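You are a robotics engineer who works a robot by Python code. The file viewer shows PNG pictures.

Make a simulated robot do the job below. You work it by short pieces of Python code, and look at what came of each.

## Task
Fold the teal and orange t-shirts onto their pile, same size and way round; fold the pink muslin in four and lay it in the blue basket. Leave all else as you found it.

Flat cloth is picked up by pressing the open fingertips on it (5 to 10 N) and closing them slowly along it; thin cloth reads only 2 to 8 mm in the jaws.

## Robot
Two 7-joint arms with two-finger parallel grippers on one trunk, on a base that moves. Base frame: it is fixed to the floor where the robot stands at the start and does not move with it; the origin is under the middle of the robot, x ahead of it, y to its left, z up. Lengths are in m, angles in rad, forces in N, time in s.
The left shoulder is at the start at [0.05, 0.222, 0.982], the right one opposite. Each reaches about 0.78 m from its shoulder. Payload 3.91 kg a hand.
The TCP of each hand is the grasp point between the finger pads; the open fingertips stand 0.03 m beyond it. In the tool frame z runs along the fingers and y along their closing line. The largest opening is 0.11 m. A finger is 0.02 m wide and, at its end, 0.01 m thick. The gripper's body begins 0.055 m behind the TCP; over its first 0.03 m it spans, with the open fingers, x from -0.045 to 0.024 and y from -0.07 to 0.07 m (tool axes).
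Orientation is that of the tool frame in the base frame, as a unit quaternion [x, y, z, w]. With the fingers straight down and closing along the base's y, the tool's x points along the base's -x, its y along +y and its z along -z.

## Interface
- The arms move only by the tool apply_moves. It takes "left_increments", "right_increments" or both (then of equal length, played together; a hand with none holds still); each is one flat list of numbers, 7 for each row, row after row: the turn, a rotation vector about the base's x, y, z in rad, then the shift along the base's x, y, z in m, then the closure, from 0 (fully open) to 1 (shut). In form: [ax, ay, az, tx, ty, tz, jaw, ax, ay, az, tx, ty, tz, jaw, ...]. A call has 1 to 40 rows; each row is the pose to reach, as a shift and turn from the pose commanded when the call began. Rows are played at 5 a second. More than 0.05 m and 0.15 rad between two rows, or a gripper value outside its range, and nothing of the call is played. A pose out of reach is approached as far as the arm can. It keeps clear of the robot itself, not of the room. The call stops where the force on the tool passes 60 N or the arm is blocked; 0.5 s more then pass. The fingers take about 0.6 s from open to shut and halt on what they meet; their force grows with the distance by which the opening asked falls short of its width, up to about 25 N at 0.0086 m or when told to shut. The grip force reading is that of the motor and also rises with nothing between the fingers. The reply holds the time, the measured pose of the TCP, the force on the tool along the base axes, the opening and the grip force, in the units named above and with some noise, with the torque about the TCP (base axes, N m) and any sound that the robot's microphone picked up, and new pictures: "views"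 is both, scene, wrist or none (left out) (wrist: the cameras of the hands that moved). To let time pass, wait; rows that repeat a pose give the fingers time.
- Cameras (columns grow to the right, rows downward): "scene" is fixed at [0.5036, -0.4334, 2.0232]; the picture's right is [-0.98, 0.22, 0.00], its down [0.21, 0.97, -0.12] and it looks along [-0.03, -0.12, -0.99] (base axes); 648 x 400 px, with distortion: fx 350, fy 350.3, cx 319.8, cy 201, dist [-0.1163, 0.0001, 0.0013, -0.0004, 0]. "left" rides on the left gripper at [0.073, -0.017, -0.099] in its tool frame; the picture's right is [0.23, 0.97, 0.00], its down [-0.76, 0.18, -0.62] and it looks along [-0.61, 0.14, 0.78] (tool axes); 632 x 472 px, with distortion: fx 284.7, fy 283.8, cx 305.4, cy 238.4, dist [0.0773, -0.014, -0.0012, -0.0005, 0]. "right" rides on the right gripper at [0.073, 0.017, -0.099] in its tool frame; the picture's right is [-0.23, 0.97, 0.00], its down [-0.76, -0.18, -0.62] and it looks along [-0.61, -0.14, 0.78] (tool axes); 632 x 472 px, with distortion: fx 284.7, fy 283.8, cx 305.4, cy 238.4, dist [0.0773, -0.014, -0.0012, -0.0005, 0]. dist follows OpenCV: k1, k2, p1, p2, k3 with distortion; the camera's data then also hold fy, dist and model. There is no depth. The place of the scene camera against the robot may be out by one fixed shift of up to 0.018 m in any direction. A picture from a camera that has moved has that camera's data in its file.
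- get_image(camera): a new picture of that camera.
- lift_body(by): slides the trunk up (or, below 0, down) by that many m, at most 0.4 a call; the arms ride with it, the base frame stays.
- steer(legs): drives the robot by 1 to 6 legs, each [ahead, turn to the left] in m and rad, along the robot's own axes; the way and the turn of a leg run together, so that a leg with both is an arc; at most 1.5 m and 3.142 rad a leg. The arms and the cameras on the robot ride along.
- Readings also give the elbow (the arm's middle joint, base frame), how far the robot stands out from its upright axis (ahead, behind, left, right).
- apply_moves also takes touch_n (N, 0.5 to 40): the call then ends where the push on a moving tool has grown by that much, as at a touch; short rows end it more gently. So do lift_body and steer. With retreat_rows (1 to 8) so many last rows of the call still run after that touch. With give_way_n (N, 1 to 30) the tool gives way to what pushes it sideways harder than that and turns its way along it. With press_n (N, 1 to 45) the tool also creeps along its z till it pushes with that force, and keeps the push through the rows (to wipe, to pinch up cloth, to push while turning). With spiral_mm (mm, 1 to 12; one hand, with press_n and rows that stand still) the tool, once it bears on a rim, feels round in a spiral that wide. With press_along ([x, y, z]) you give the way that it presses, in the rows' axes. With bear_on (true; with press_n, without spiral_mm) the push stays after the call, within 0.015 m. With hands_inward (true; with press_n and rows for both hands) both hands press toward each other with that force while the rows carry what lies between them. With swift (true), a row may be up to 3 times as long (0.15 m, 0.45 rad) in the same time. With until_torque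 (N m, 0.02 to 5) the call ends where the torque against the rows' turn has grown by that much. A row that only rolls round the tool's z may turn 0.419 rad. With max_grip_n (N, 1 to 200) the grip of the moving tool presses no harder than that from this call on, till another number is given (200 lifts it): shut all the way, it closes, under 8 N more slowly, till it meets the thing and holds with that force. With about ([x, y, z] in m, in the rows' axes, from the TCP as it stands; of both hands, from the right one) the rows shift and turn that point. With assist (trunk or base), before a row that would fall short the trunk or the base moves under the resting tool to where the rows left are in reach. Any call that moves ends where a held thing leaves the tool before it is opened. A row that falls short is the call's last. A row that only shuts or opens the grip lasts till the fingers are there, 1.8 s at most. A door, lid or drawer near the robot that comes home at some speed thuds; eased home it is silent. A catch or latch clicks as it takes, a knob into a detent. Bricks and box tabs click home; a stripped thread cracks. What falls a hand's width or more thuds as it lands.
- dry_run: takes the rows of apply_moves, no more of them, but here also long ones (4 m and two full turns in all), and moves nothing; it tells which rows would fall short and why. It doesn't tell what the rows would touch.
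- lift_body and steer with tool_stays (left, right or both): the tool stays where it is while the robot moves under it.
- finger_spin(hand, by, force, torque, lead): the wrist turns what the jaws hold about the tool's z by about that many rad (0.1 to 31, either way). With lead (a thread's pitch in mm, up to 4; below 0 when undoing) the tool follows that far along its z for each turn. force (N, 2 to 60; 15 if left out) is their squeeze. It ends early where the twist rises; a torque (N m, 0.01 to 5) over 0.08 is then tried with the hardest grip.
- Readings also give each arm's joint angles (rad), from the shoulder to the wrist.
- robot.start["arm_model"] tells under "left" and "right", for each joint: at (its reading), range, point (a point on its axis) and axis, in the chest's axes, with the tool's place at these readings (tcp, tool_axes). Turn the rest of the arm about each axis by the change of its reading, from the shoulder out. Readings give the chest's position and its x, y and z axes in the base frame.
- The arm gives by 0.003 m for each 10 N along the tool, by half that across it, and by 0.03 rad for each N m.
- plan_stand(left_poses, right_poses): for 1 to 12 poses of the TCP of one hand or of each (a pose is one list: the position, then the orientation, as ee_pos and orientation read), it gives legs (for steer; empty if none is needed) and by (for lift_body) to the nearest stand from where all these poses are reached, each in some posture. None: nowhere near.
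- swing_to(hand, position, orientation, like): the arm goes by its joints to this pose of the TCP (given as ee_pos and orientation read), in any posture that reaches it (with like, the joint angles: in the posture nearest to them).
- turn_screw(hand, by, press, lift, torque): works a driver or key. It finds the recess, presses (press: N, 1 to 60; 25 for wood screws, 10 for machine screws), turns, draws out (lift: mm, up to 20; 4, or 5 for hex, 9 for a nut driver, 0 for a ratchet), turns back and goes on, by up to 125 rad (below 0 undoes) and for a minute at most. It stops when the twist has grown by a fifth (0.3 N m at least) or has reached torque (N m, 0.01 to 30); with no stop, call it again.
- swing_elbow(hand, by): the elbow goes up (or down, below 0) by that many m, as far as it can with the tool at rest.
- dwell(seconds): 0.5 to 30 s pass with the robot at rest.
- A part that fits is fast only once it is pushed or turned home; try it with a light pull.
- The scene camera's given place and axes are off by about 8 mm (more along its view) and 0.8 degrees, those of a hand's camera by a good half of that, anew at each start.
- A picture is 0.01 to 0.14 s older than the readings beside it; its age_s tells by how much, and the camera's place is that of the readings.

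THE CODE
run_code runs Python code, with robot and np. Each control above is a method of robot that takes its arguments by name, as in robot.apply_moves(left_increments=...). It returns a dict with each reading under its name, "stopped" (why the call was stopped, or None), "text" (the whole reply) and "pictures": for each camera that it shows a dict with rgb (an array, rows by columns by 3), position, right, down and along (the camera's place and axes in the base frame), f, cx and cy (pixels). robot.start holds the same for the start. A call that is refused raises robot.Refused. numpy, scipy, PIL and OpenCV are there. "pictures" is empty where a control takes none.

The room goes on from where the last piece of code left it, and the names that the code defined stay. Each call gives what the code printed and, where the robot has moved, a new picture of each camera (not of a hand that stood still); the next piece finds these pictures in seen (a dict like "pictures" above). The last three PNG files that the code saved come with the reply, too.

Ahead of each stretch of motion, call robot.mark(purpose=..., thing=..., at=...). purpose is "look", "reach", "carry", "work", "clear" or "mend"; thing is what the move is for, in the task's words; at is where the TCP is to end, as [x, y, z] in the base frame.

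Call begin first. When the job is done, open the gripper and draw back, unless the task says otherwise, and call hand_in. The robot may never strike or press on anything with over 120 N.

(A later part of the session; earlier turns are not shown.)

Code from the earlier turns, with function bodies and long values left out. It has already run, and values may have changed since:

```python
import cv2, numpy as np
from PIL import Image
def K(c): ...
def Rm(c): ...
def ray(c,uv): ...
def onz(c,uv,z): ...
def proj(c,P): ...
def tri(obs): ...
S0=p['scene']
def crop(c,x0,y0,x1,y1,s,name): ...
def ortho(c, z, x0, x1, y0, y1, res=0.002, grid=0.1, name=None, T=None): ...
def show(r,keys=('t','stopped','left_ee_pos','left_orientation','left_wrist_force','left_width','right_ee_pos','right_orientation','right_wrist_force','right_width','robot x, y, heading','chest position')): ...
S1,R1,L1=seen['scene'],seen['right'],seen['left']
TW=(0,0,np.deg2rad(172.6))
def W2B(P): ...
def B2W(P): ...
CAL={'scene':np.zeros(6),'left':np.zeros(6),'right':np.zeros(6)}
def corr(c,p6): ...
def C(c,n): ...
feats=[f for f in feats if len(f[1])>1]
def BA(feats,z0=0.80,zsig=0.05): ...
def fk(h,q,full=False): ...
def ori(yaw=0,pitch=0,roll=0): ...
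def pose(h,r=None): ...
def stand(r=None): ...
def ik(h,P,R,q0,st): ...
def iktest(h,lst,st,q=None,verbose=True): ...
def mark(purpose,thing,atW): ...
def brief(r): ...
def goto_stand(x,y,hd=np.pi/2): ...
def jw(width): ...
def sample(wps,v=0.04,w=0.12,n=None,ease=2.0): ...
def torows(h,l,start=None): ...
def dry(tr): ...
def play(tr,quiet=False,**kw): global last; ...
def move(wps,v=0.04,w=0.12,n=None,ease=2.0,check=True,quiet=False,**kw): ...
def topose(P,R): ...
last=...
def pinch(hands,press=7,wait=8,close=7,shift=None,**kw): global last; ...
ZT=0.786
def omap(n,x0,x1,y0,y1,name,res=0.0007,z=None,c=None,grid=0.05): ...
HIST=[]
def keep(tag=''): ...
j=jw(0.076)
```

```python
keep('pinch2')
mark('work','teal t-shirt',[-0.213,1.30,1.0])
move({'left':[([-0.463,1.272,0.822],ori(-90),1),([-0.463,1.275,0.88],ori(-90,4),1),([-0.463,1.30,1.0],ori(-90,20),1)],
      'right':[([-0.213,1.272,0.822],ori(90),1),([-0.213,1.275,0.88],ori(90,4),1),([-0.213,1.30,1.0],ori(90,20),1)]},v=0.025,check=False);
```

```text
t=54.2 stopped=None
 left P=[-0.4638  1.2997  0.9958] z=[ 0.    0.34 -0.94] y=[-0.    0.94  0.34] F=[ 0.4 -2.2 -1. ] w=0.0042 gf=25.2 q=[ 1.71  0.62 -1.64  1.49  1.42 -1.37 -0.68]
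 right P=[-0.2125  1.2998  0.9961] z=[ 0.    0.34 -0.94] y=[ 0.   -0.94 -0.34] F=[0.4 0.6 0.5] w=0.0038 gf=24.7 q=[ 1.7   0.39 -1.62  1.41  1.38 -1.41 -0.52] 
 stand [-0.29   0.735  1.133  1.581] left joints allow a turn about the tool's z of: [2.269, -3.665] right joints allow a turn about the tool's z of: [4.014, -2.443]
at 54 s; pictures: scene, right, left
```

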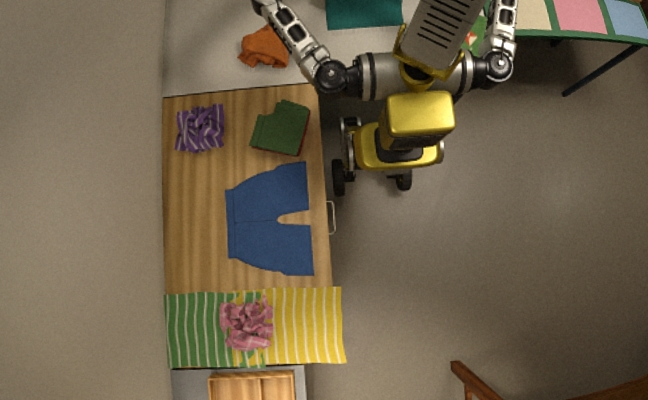

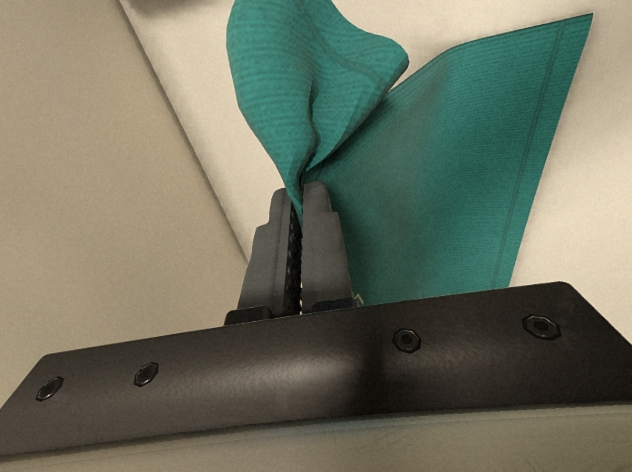

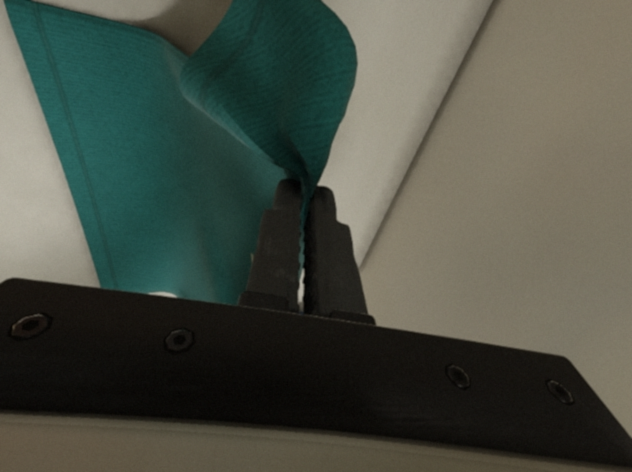

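```python
keep('hang1')
def tip(x,y,z,R): return np.array([x,y,z])-0.03*R.as_matrix()[:,2]
def both(xl,xr,lst,yawl=-90,yawr=90,j=1):
    return {'left':[(tip(xl,y,z,ori(yawl,p)),ori(yawl,p),j) for y,z,p in lst],
            'right':[(tip(xr,y,z,ori(yawr,p)),ori(yawr,p),j) for y,z,p in lst]}
mark('work','teal t-shirt',[-0.196,1.08,0.83])
tr=sample(both(-0.448,-0.196,[(1.38,1.05,38),(1.43,1.075,45)]),v=0.03); dry(tr); play(tr)
```

```text
DRY: every row is in reach
t=56.3 stopped=None
 left P=[-0.4474  1.4094  1.0955] z=[ 0.    0.71 -0.7 ] y=[0.01 0.7  0.71] F=[-0.6 -2.3 -0.1] w=0.0042 gf=25.1 q=[ 1.79  0.46 -1.61  1.21  1.17 -1.12 -0.73]
 right P=[-0.1963  1.409   1.096 ] z=[ 0.    0.71 -0.71] y=[ 0.   -0.71 -0.71] F=[-0.1 -1.8  0.7] w=0.0038 gf=25.0 q=[ 1.78  0.32 -1.59  1.15  1.12 -1.18 -0.64] 
 stand [-0.29   0.735  1.132  1.581] left joints allow a turn about the tool's z of: [2.269, -4.712] right joints allow a turn about the tool's z of: [4.538, -2.443]
at 56 s; pictures: scene, right, left
```

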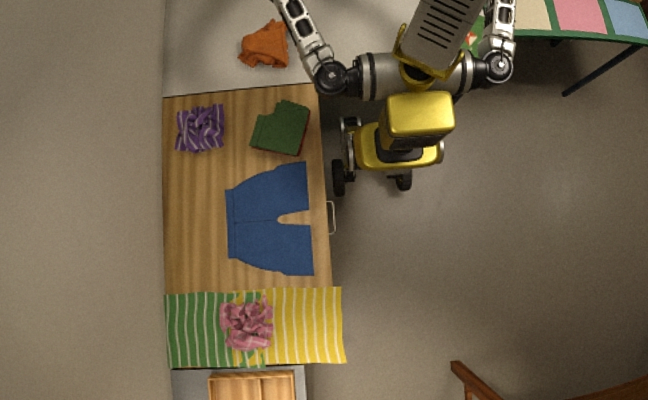

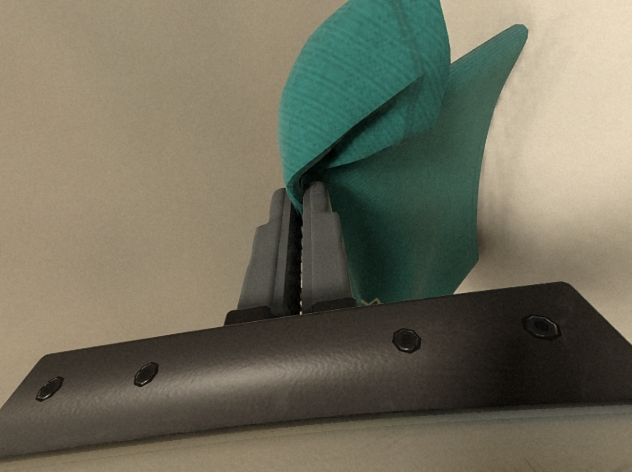

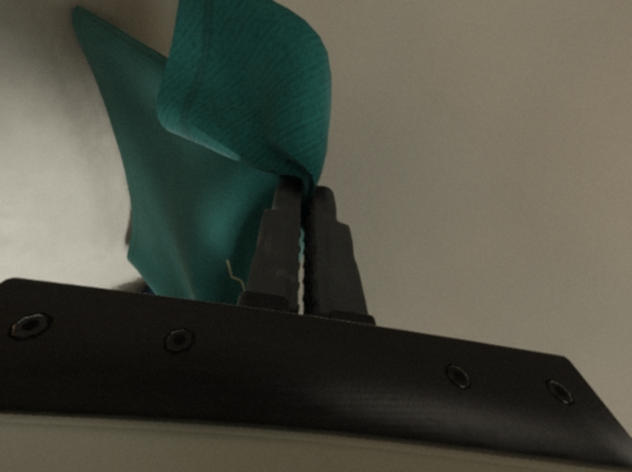

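```python
keep('hang2')
tr=sample(both(-0.448,-0.196,[(1.41,1.095,45),(1.35,1.06,45),(1.27,0.985,45),(1.18,0.89,42),(1.115,0.815,40)]),v=0.028); dry(tr); play(tr);
```

```text
DRY: every row is in reach
t=62.3 stopped=None
 left P=[-0.4484  1.095   0.8387] z=[-0.    0.64 -0.77] y=[0.   0.77 0.64] F=[-1.3 -1.2  1.3] w=0.0042 gf=24.9 q=[ 1.33  0.83 -2.02  2.4   0.28 -1.44  0.26]
 right P=[-0.1954  1.0953  0.8381] z=[-0.    0.64 -0.77] y=[-0.   -0.77 -0.64] F=[-1.   0.7  1. ] w=0.0038 gf=24.6 q=[ 1.35  0.56 -2.01  2.32  0.38 -1.56  0.4 ] 
 stand [-0.29   0.735  1.132  1.581] left joints allow a turn about the tool's z of: [3.665, -4.363] right joints allow a turn about the tool's z of: [4.014, -4.014]
at 62 s; pictures: scene, right, left
```

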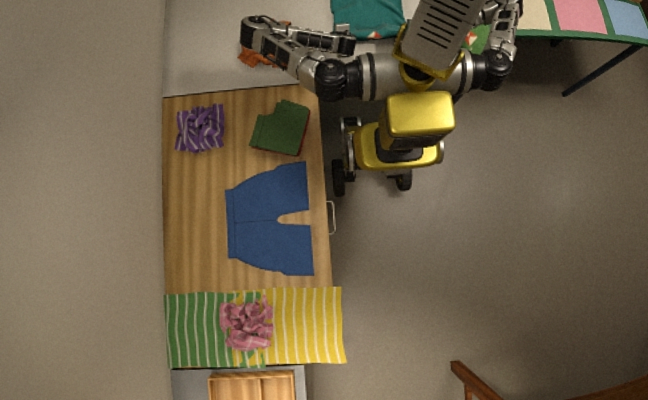

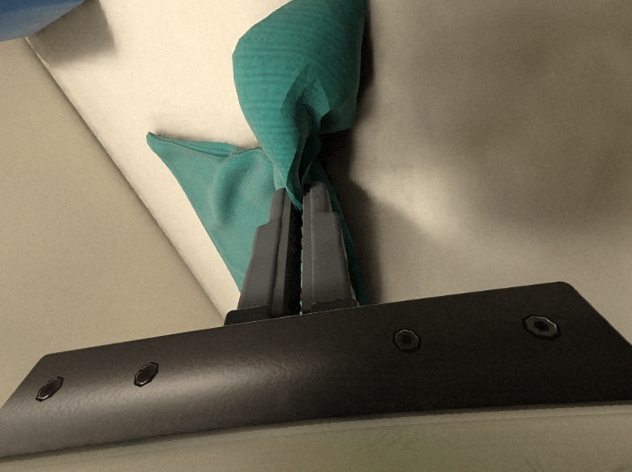

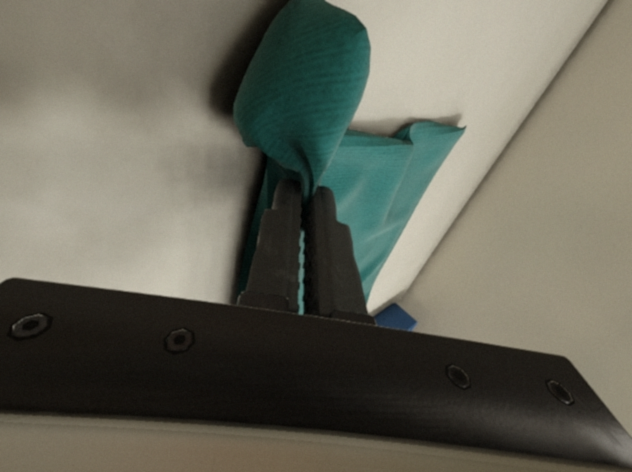

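```python
keep('laid1')
omap('left',-0.65,0.0,0.92,1.56,'a.png',0.0007); omap('right',-0.65,0.0,0.92,1.56,'b.png',0.0007);omap('scene',-0.65,0.0,0.92,1.36,'c.png',0.0007);
```

```text
at 62 s; pictures: a.png, b.png, c.png
```

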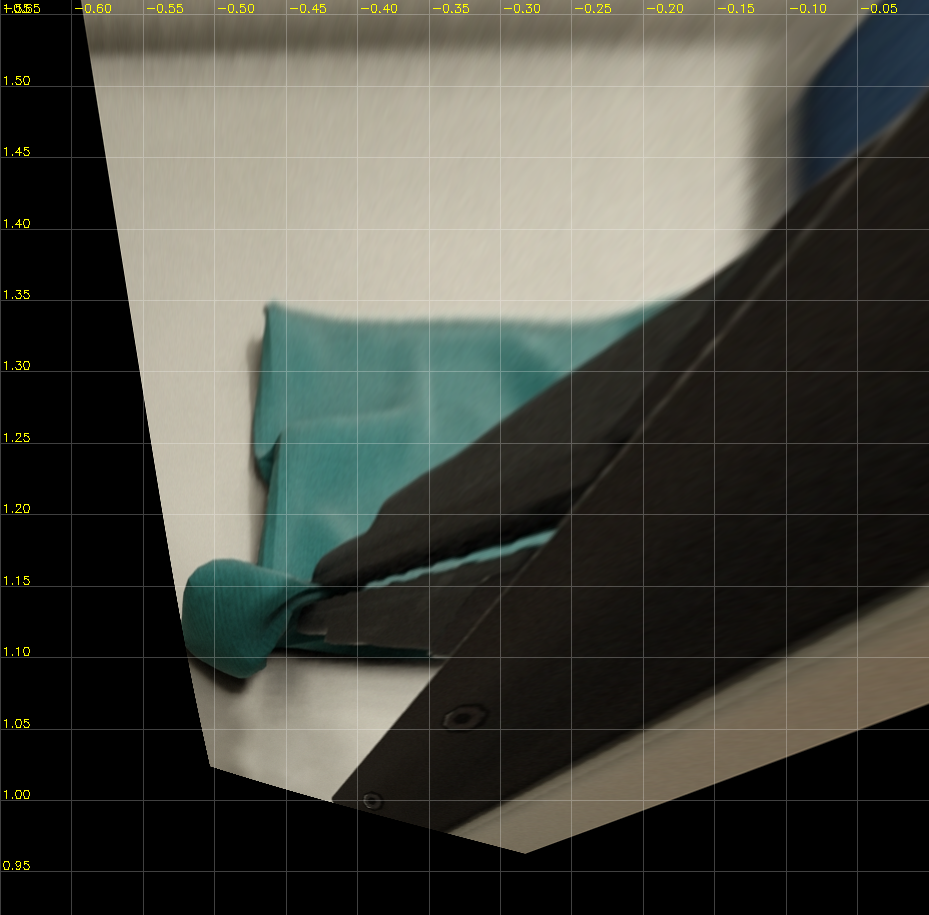

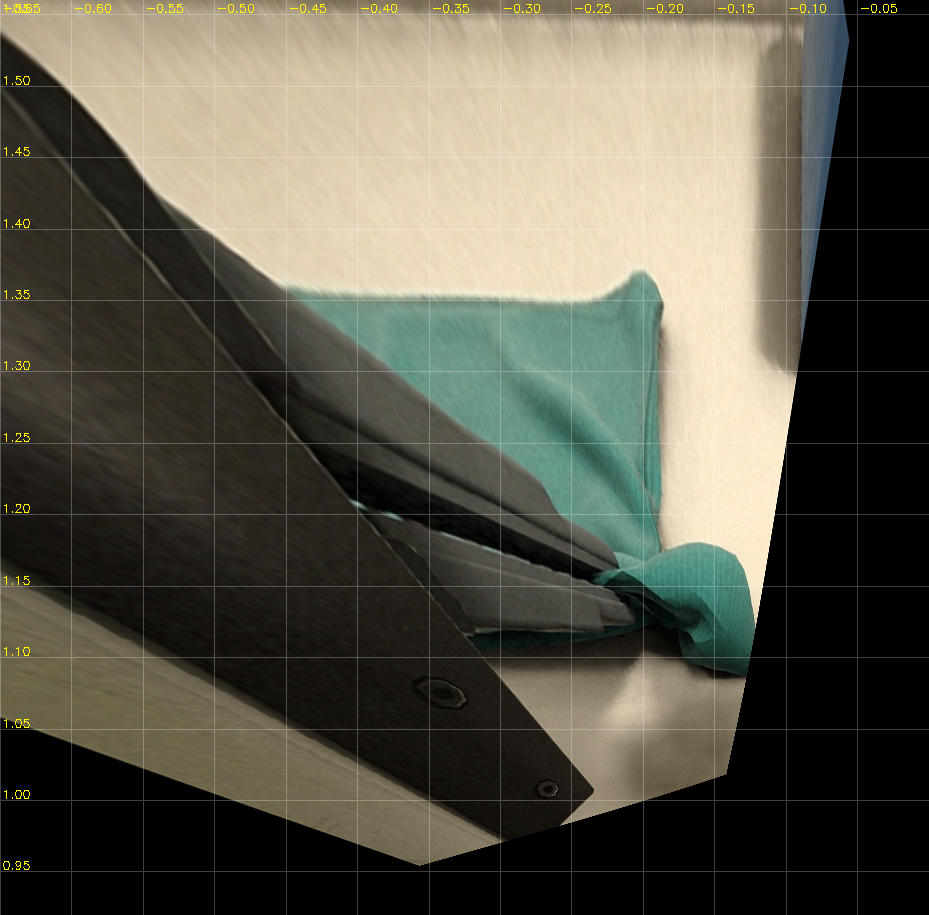

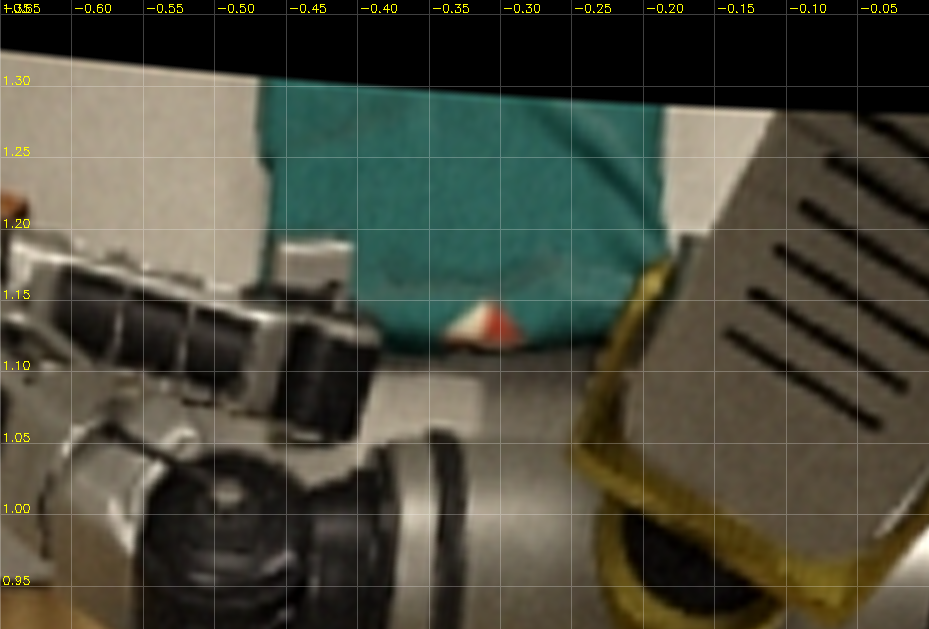

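```python
mark('clear','teal t-shirt',[-0.17,1.08,1.04])
w=both(-0.45,-0.194,[(1.10,0.803,30)])
w2=both(-0.45,-0.194,[(1.10,0.808,20)],j=jw(0.07))
for h in w: w[h]+=w2[h]
w['left']+=[([-0.452,1.06,0.87],ori(-88,8),jw(0.08)),([-0.47,1.09,1.04],ori(-45,0),jw(0.08))]
w['right']+=[([-0.192,1.06,0.87],ori(88,8),jw(0.08)),([-0.17,1.09,1.04],ori(45,0),jw(0.08))]
move(w,v=0.03)
keep('released')
omap('left',-0.65,0.0,0.92,1.46,'a.png',0.0007); omap('right',-0.65,0.0,0.92,1.46,'b.png',0.0007);omap('scene',-0.65,0.0,0.92,1.36,'c.png',0.0007);
```

```text
DRY: every row is in reach
t=65.8 stopped=None
 left P=[-0.47    1.0901  1.0399] z=[ 0. -0. -1.] y=[-0.71  0.7  -0.  ] F=[ 0.5 -0.7 -0.3] w=0.0796 gf=0.0 q=[ 1.88  0.89 -1.57  2.1   1.86 -1.67  0.44]
 right P=[-0.1705  1.0906  1.0404] z=[ 0.   -0.01 -1.  ] y=[-0.71 -0.71  0.  ] F=[ 0.4  0.3 -0.9] w=0.0800 gf=0.1 q=[ 1.8   0.7  -1.48  2.06  1.85 -1.7   0.61] 
 stand [-0.29   0.735  1.132  1.581] left joints allow a turn about the tool's z of: [3.491, -2.618] right joints allow a turn about the tool's z of: [2.443, -3.665]
at 66 s; pictures: scene, right, left, a.png, b.png, c.png
```

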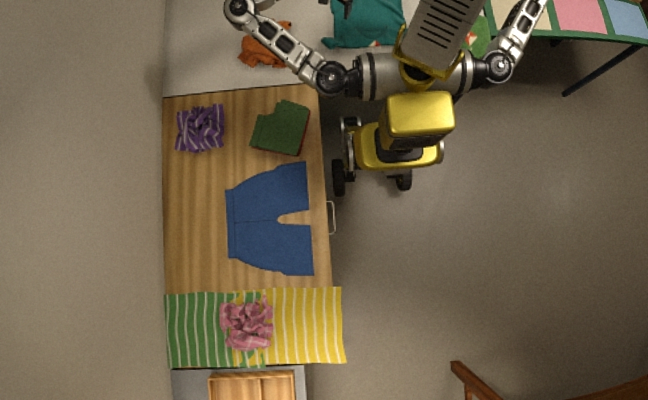

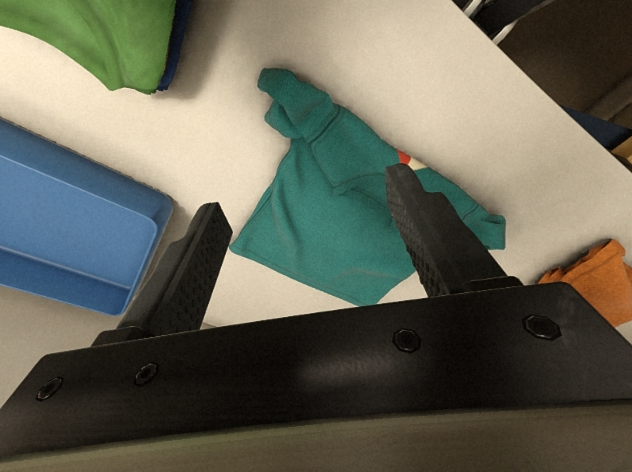

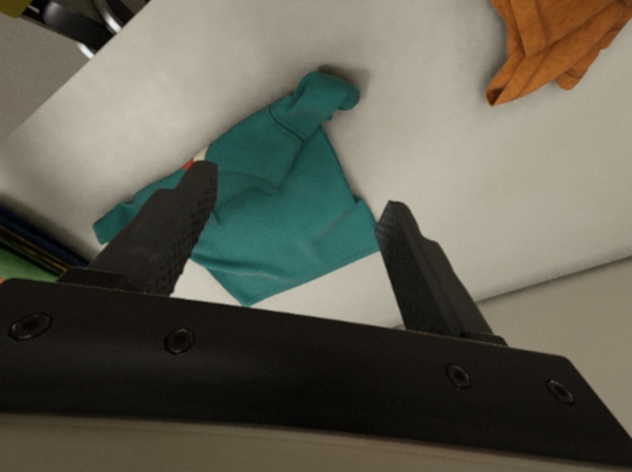

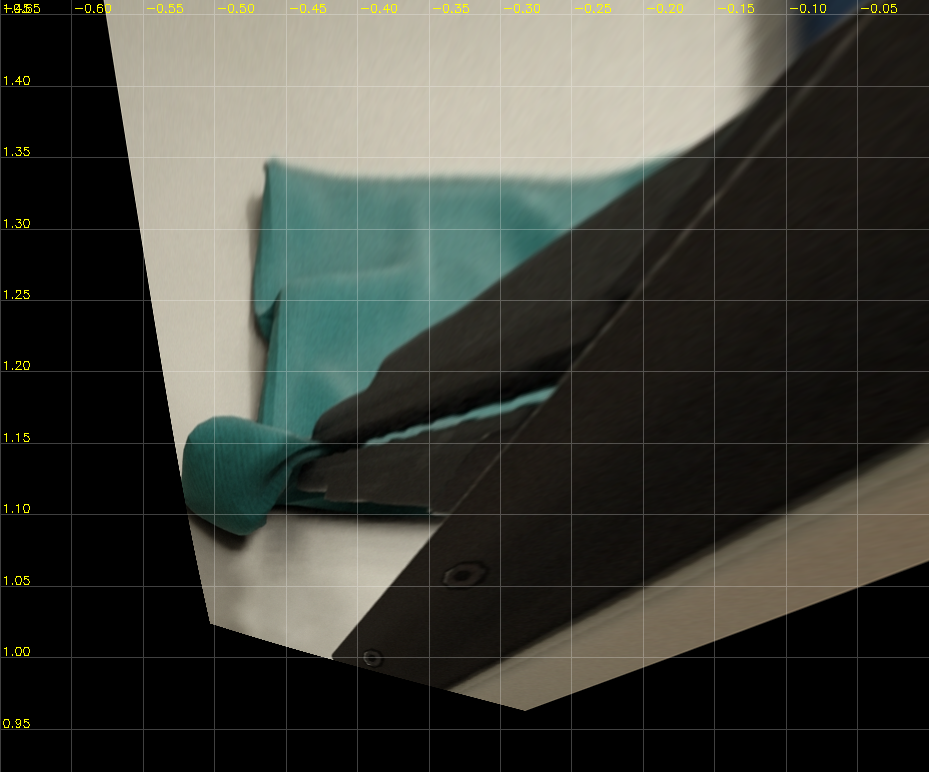

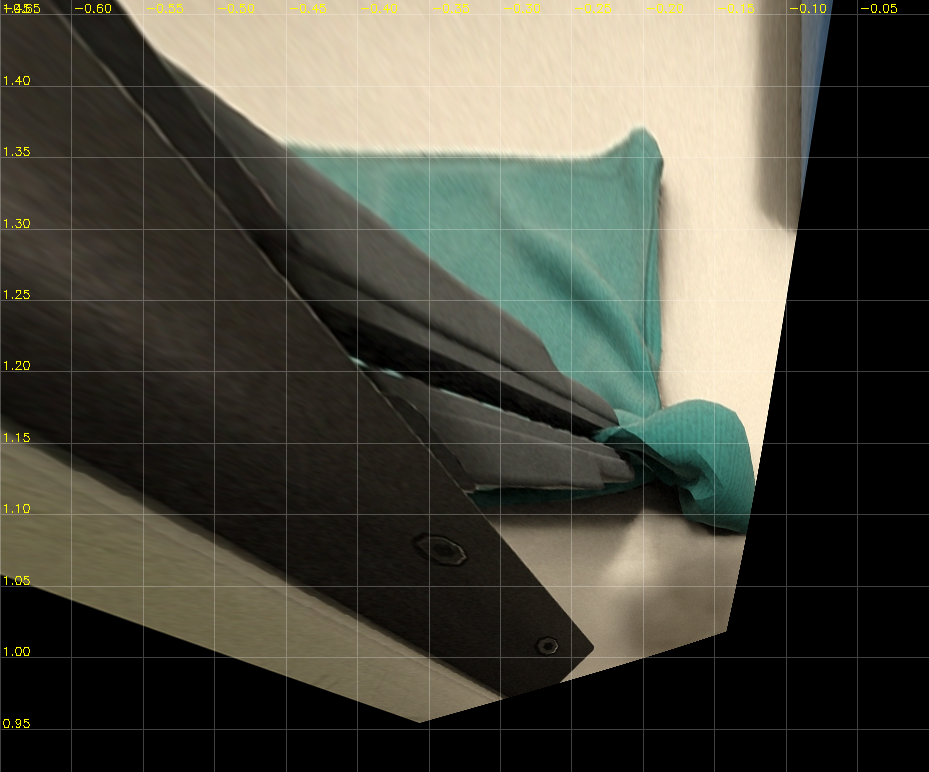

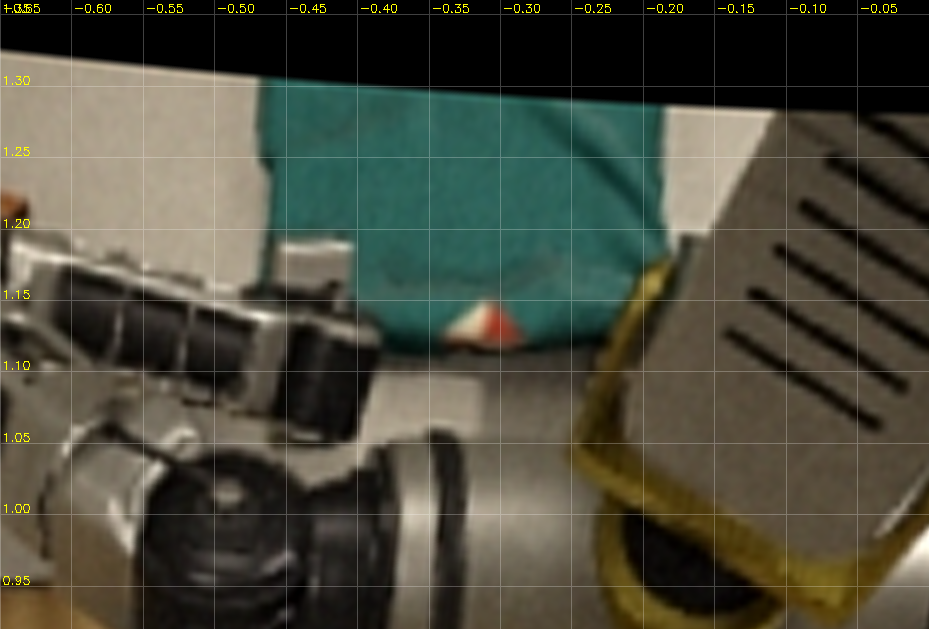

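```python
CUR={}
def snap(tag='',cams=('left','right','scene')):
    for n in cams:
        r=robot.get_image(camera=n); CUR[n]=r['pictures'][n]; HIST.append((tag,n,CUR[n]))
def omap(n,x0,x1,y0,y1,name,res=0.0007,z=None,c=None,grid=0.05):
    return ortho(C(c or CUR[n],n),z or ZT,x0,x1,y0,y1,res,grid,name,TW)
snap('released')
omap('left',-0.62,-0.05,0.98,1.42,'a.png',0.0005); omap('right',-0.62,-0.05,0.98,1.42,'b.png',0.0005);
print([(t,n) for t,n,c in HIST])
```

```text
[('failed pinch', 'left'), ('failed pinch', 'right'), ('failed pinch', 'scene'), ('pinch2', 'left'), ('pinch2', 'right'), ('pinch2', 'scene'), ('hang1', 'left'), ('hang1', 'right'), ('hang1', 'scene'), ('hang2', 'left'), ('hang2', 'right'), ('hang2', 'scene'), ('laid1', 'left'), ('laid1', 'right'), ('laid1', 'scene'), ('released', 'left'), ('released', 'right'), ('released', 'scene'), ('released', 'left'), ('released', 'right'), ('released', 'scene')]
at 66 s; pictures: a.png, b.png
```

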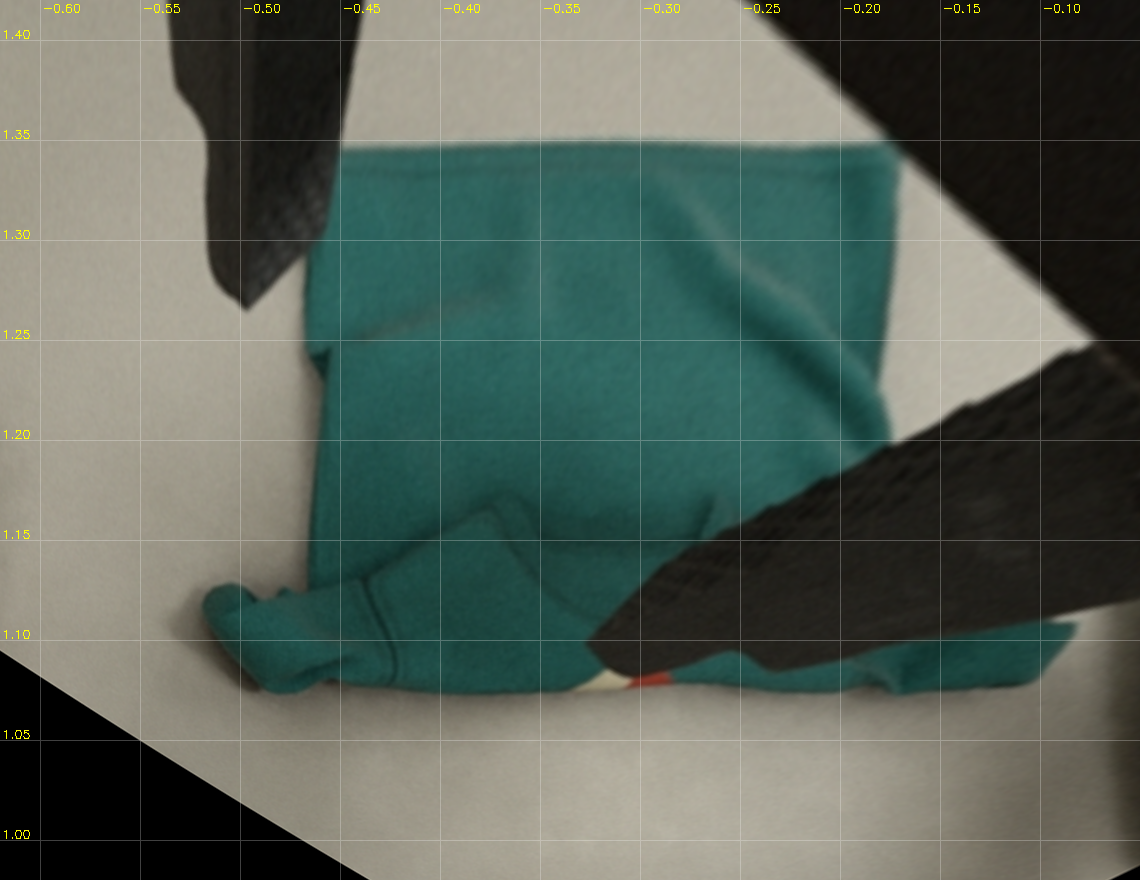

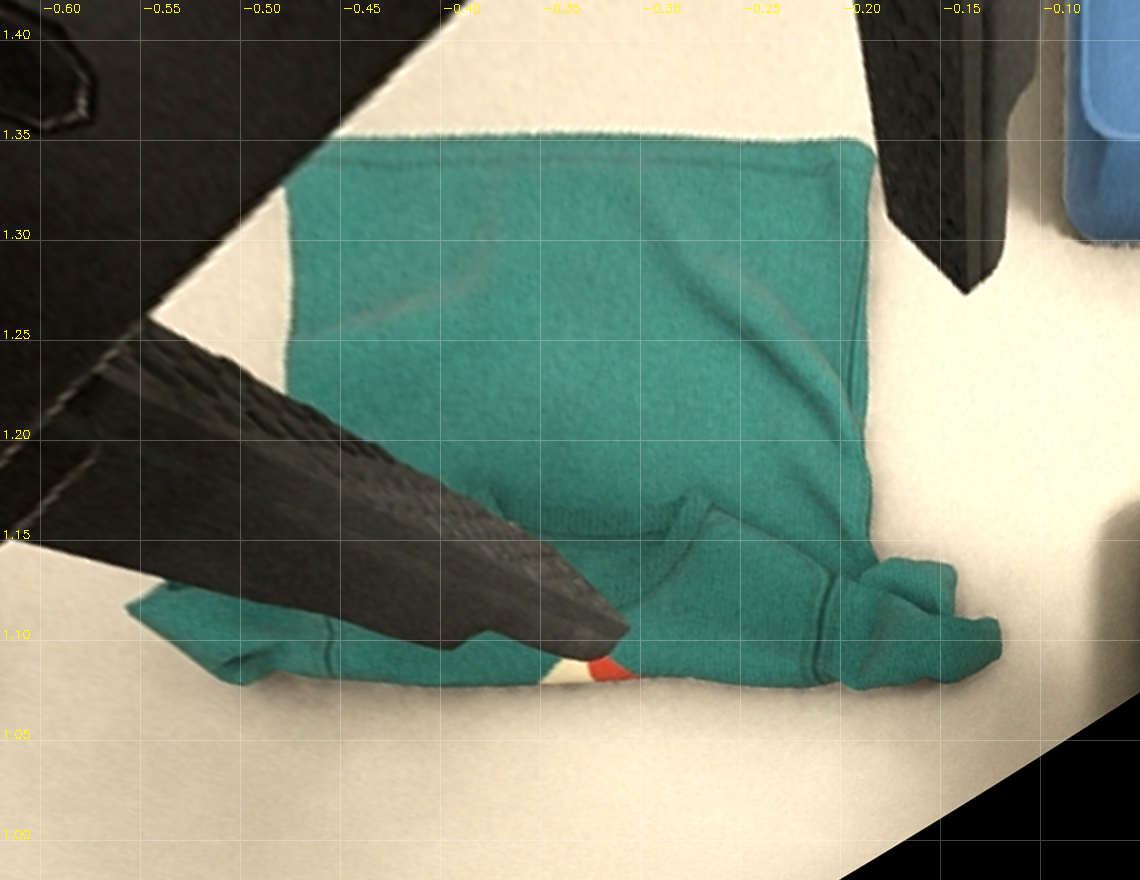

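```python
def o2px(c,n,u,v,z,x0,y1,res):
    return tuple(proj(C(c,n),W2B([x0+u*res,y1-v*res,z]))[0])
FL,FR=HIST[0][2],HIST[1][2]
fl=lambda u,v:('left',FL,o2px(FL,'left',u,v,0.786,-0.6,1.45,0.0005))
fr=lambda u,v:('right',FR,o2px(FR,'right',u,v,0.786,-0.6,1.45,0.0005))
l1=lambda u,v:('left',L1,o2px(L1,'left',u,v,0.79027,-1.15,1.7,0.001))
r1=lambda u,v:('right',R1,o2px(R1,'right',u,v,0.79027,-1.15,1.7,0.001))
feats2=[f for i,f in enumerate(feats) if i not in (3,6,7,8)]+[
 (1,[fl(537,333),fr(521,323),l1(819,414),r1(819,414)]),
 (1,[fl(473,378),fr(458,370),l1(788,437),r1(789,437)]),
 (1,[fl(598,394),fr(581,384),l1(848,445),r1(848,446)]),
 (1,[fl(515,466),fr(499,458),l1(808,481),r1(808,481)]),
 (1,[fl(529,386),fr(514,377),l1(815,441),('scene',S0,(364.3,6.8))]),
 (1,[fl(462,536),fr(446,528),l1(783,516),r1(783,516),('scene',S0,(357.5,23.5))]),
 (1,[fl(213,501),l1(663,500),('scene',S0,(326.8,22.3))]),
 (1,[fr(820,492),l1(963,501),('scene',S0,(403.3,18.3))])]
cal,z=BA(feats2,0.786,0.0015); print(cal,z); CAL.update(cal)
def drawtool(c,n,pts,name,box,s=4):
    cc=C(c,n); 
    a=cv2.resize(c['rgb'][box[1]:box[3],box[0]:box[2]],None,fx=s,fy=s,interpolation=cv2.INTER_CUBIC).copy()
    for u,v in proj(cc,pts): cv2.circle(a,(int((u+0.5-box[0])*s),int((v+0.5-box[1])*s)),3,(255,0,0),-1)
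    Image.fromarray(a).save(name)
for n,nm in (('left','a.png'),('right','b.png')):
    P,R=pose(n); w=last[n+'_width']/2
    pts=[W2B(P+R.apply([x,y,zz])) for x in (-0.01,0.01) for y in (-w,w) for zz in (0.03,0.0,-0.03)]
    drawtool(CUR[n],n,pts,nm,(80,50,520,320),3.5)
```

```text
[-0.491  0.97   0.788] [[-0.0, 0.3], [-0.1, 0.1]]
[-0.192  0.969  0.787] [[0.1, 0.0], [0.1, 0.1]]
[0.141 0.95  0.788] [[-0.0, -0.1], [-0.0, -0.1]]
[-0.155  1.186  0.788] [[-0.5, 0.1], [-0.4, 0.0]]
[-0.529  1.187  0.788] [[-0.5, 0.0], [-0.5, -0.3]]
[-0.105  1.266  0.787] [[0.2, 0.2], [0.4, 0.4]]
[-0.392  1.369  0.787] [[-0.4, 0.2], [0.2, -0.3]]
[0.036 1.073 0.842] [[0.1, 0.3], [0.1, 0.3]]
[0.189 1.137 0.778] [[-0.0, -0.0], [-0.0, -0.1]]
[0.707 1.12  0.8  ] [[-0.1, 0.3], [-0.0, 0.4]]
[0.474 1.132 0.791] [[-0.0, 0.0], [-0.0, 0.0]]
[0.115 0.994 0.018] [[-0.0, -0.1], [-0.1, -0.1]]
[ 1.046  1.164 -0.023] [[0.0, -0.0], [0.1, -0.0]]
[-0.522  0.199  0.787] [[0.0, -0.1], [0.1, 0.0]]
[-0.612  0.244  0.795] [[-0.0, 0.6], [-0.7, -0.1]]
[-0.611  0.418  0.79 ] [[0.1, -0.1], [0.2, 0.1]]
[-0.523 -0.06   0.791] [[0.3, -0.3], [0.1, 0.2]]
[-0.334  1.286  0.788] [[0.4, -0.0], [-0.0, -0.1], [0.2, -0.6], [-0.0, -0.3]]
[-0.365  1.263  0.788] [[-0.0, 0.2], [-0.5, -0.2], [0.2, -0.5], [0.4, -0.3]]
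[-0.305  1.256  0.788] [[0.2, -0.5], [0.3, -0.1], [0.1, -0.2], [-0.4, 0.6]]
[-0.345  1.22   0.788] [[-0.2, -0.3], [-0.2, -0.1], [0.2, -0.0], [-0.3, 0.2]]
[-0.338  1.259  0.788] [[0.1, -0.1], [-0.1, -0.0], [0.1, -0.4], [0.0, -0.0]]
[-0.371  1.185  0.788] [[-0.2, -0.3], [0.0, -0.4], [0.5, 0.4], [-0.1, 0.4], [0.5, -0.1]]
[-0.493  1.202  0.787] [[-0.2, 0.3], [0.8, 0.6], [-0.3, -0.2]]
[-0.189  1.202  0.786] [[0.4, 0.2], [-0.4, 0.8], [0.1, -1.1]]
{'scene': array([0.0071, 0.0156, 0.0062, 0.0012, 0.0292, 0.0084]), 'left': array([-0.0006, -0.0001,  0.0028, -0.0006, -0.0008,  0.0007]), 'right': array([ 0.0031, -0.0013,  0.0008,  0.0012,  0.0017, -0.0008])} 0.7875357344522533
at 66 s; pictures: a.png, b.png
```

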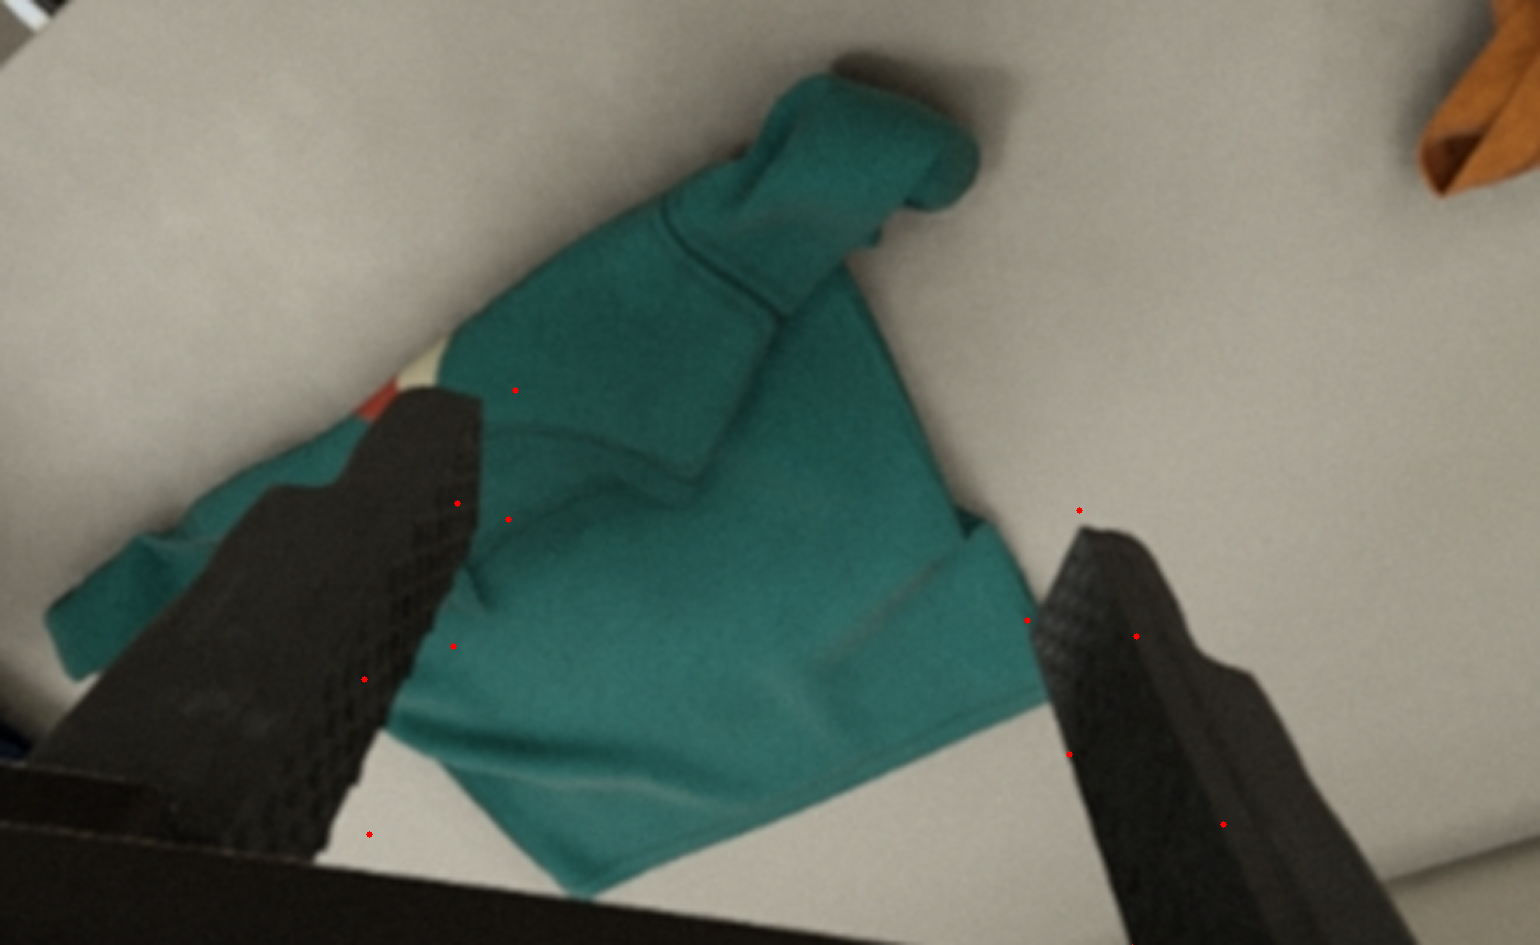

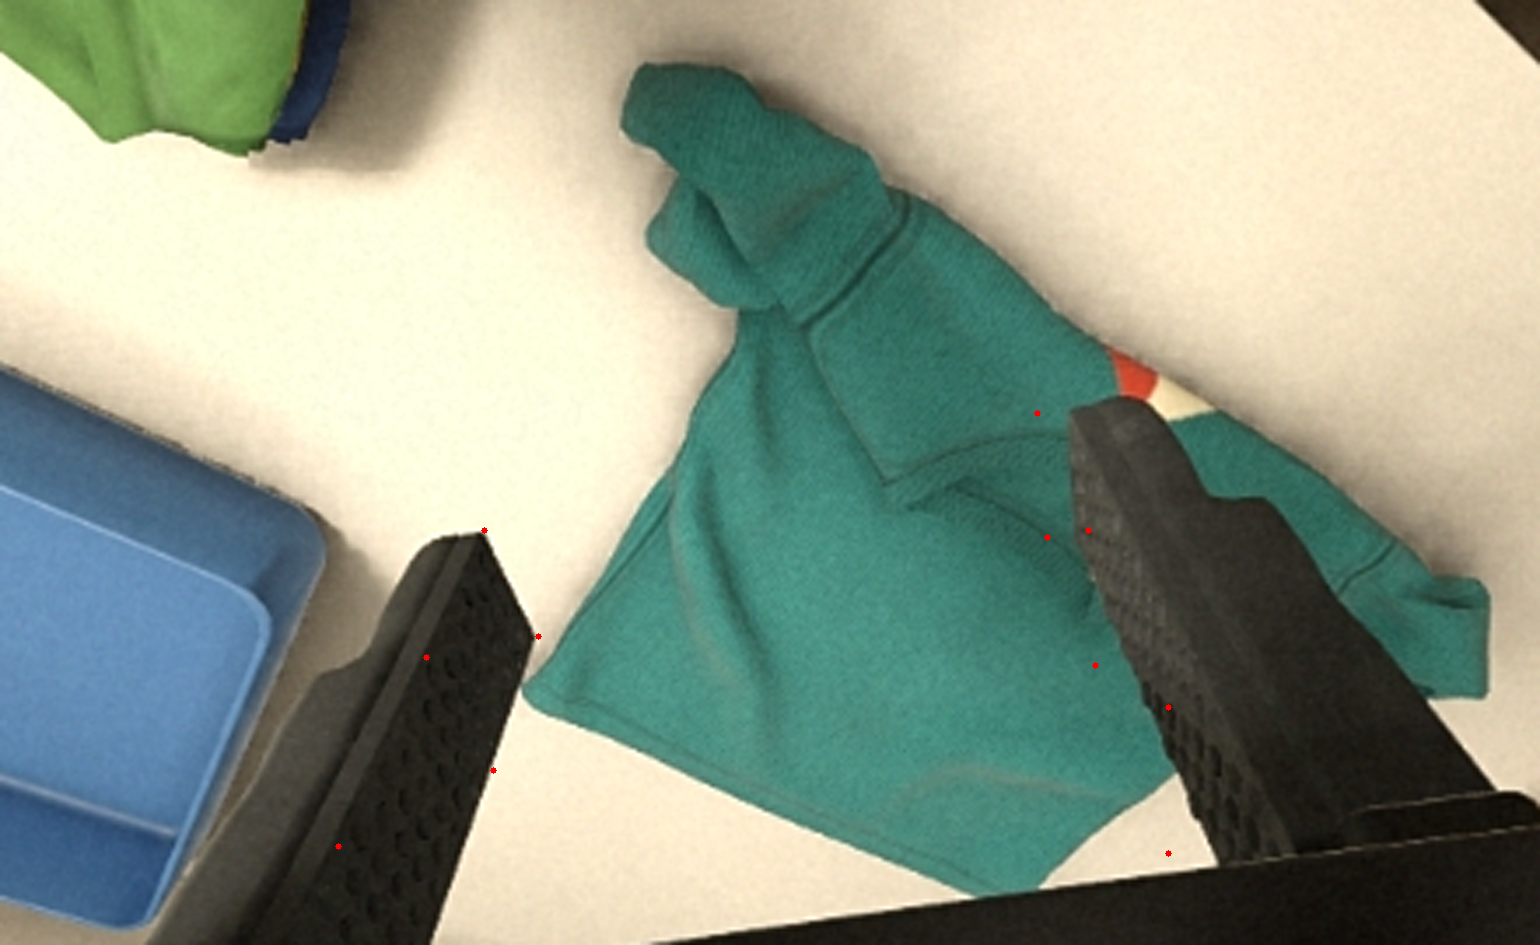

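```python
ZT=0.7875; ZC=0.8122
st=stand()
for h,x,s in (('left',-0.437,-1),('right',-0.217,1)):
    iktest(h,[pose(h),([x,1.303,0.815],ori(90*s)),(tip(x,1.2,1.0,ori(90*s,10)),ori(90*s,10)),(tip(x,1.03,1.12,ori(90*s,15)),ori(90*s,15))],st)
mark('mend','teal t-shirt',[-0.217,1.303,0.813])
j=jw(0.068)
move({'left':[([-0.44,1.27,0.90],ori(-85),j),([-0.437,1.304,0.822],ori(-90),j)],
      'right':[([-0.212,1.27,0.90],ori(85),j),([-0.217,1.304,0.822],ori(90),j)]},quiet=True)
pinch(['left','right'],8,3,9);
```

```text
left [-0.47  1.09  1.04] q [ 1.88  0.89 -1.57  2.1   1.86 -1.67  0.44] err 0.000 0.00 elbow [-0.73  0.97  1.19]
left [-0.437  1.303  0.815] q [ 1.41  0.3  -1.74  0.93  1.57 -1.3  -0.94] err 0.000 0.00 elbow [-0.59  1.07  1.08]
left [-0.437  1.195  1.03 ] q [ 1.82  0.68 -1.61  1.8   1.63 -1.56 -0.46] err 0.000 0.00 elbow [-0.69  1.02  1.19]
left [-0.437  1.022  1.149] q [ 2.19  0.81 -1.36  2.26  2.07 -1.76 -0.06] err 0.000 0.00 elbow [-0.72  0.96  1.26]
right [-0.17   1.091  1.04 ] q [ 1.81  0.7  -1.48  2.06  1.85 -1.7   0.61] err 0.000 0.00 elbow [0.11 1.02 1.19]
right [-0.217  1.303  0.815] q [ 1.38  0.14 -1.69  0.83  1.53 -1.33 -0.85] err 0.000 0.00 elbow [-0.05  1.08  1.07]
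right [-0.217  1.195  1.03 ] q [ 1.78  0.48 -1.55  1.72  1.6  -1.6  -0.32] err 0.000 0.00 elbow [0.05 1.06 1.19]
right [-0.217  1.022  1.149] q [ 2.12  0.53 -1.29  2.16  2.02 -1.77  0.15] err 0.000 0.00 elbow [0.06 1.01 1.28]
DRY: every row is in reach
t=72.1 stopped=None
 left P=[-0.4365  1.3043  0.8122] z=[-0.  0. -1.] y=[0. 1. 0.] F=[-0.7 -0.2  8.9] w=0.0042 gf=21.9 q=[ 1.39  0.3  -1.72  0.92  1.54 -1.31 -0.94]
 right P=[-0.2172  1.3033  0.813 ] z=[-0.    0.01 -1.  ] y=[-0.   -1.   -0.01] F=[2.5 1.1 7.4] w=0.0040 gf=20.4 q=[ 1.35  0.14 -1.64  0.82  1.47 -1.35 -0.86] 
 stand [-0.29   0.734  1.131  1.581] left joints allow a turn about the tool's z of: [1.92, -3.84] right joints allow a turn about the tool's z of: [3.84, -2.094]
at 72 s; pictures: scene, right, left
```

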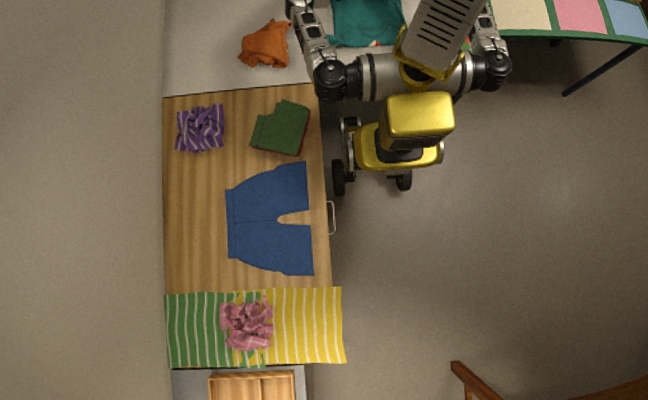

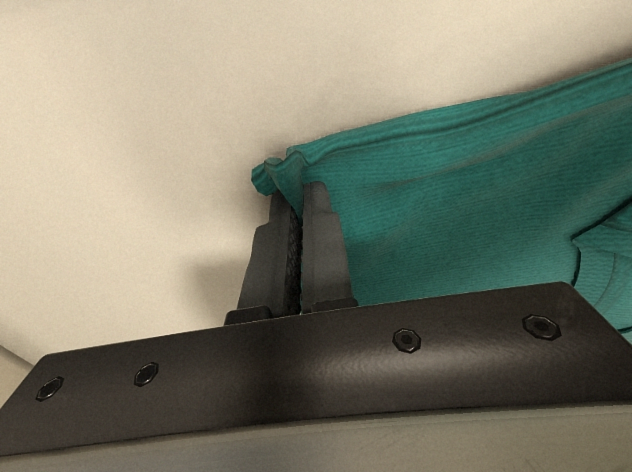

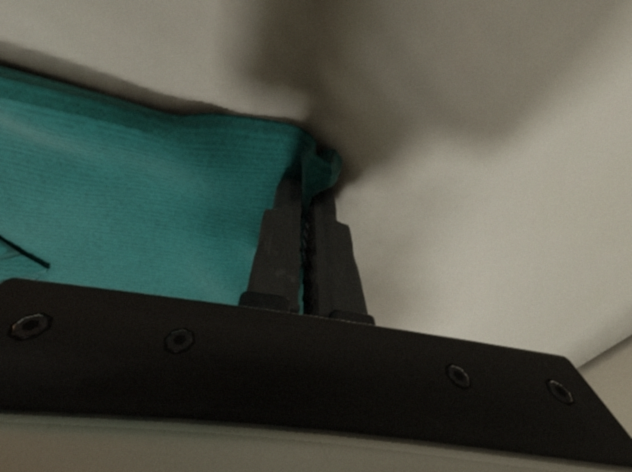

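```python
mark('mend','teal t-shirt',[-0.217,1.03,1.14])
tr=sample(both(-0.438,-0.216,[(1.30,0.82,0),(1.24,0.93,5),(1.12,1.03,12),(1.03,1.11,15)]),v=0.03); dry(tr); play(tr);
```

```text
DRY: every row is in reach
t=75.9 stopped=None
 left P=[-0.4388  1.0215  1.135 ] z=[ 0.    0.25 -0.97] y=[-0.01  0.97  0.25] F=[-0.5  1.2  0. ] w=0.0040 gf=21.1 q=[ 2.12  0.82 -1.33  2.3   2.04 -1.76 -0.03]
 right P=[-0.2155  1.0221  1.1361] z=[ 0.    0.25 -0.97] y=[ 0.   -0.97 -0.25] F=[0.9 0.7 1.1] w=0.0040 gf=20.2 q=[ 2.07  0.53 -1.29  2.19  1.99 -1.77  0.17] 
 stand [-0.29   0.735  1.132  1.581] left joints allow a turn about the tool's z of: [2.967, -3.316] right joints allow a turn about the tool's z of: [3.316, -3.142]
at 76 s; pictures: scene, right, left
```

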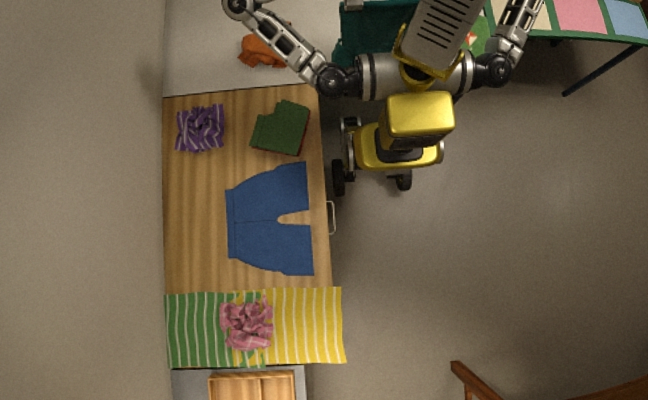

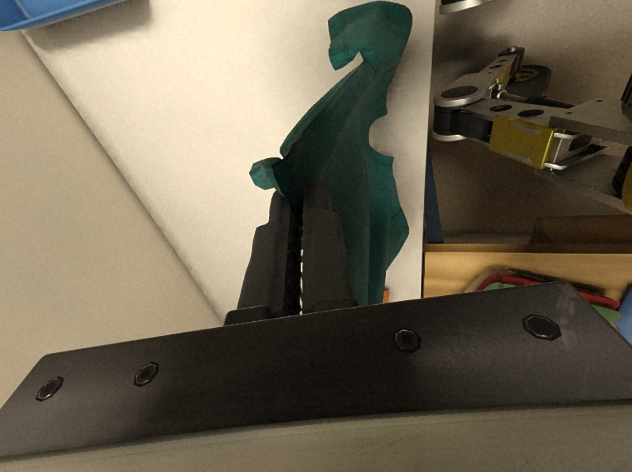

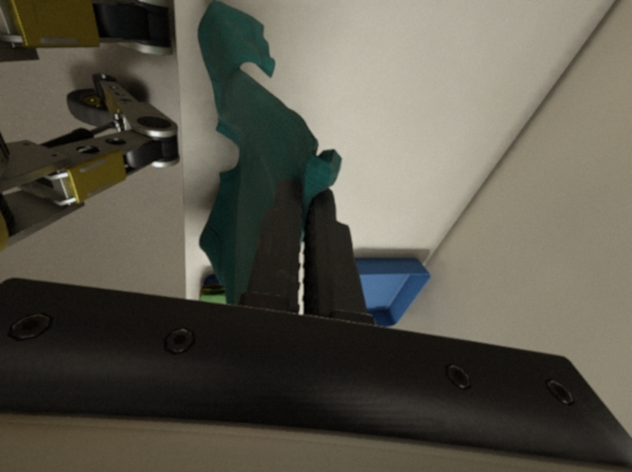

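```python
snap('hang by hem')
crop(CUR['right'],220,0,460,310,4,'a.png'); crop(CUR['left'],150,0,390,310,4,'b.png'); crop(CUR['scene'],300,0,480,90,7,'c.png')
cl,cr=C(CUR['left'],'left'),C(CUR['right'],'right')
for a,b in [((217,129),(394,157)),((220,173),(370,146))]:
    P,e=tri([(cl,a),(cr,b)]); print(B2W(P),e)
```

```text
[-0.3473  0.9967  0.7895] [array([-1.5, -0.3]), array([-1.4,  0.2])]
[-0.3041  1.0127  0.84  ] [array([7.4, 1.5]), array([ 7.8, -0.8])]
at 78 s; pictures: a.png, b.png, c.png
```

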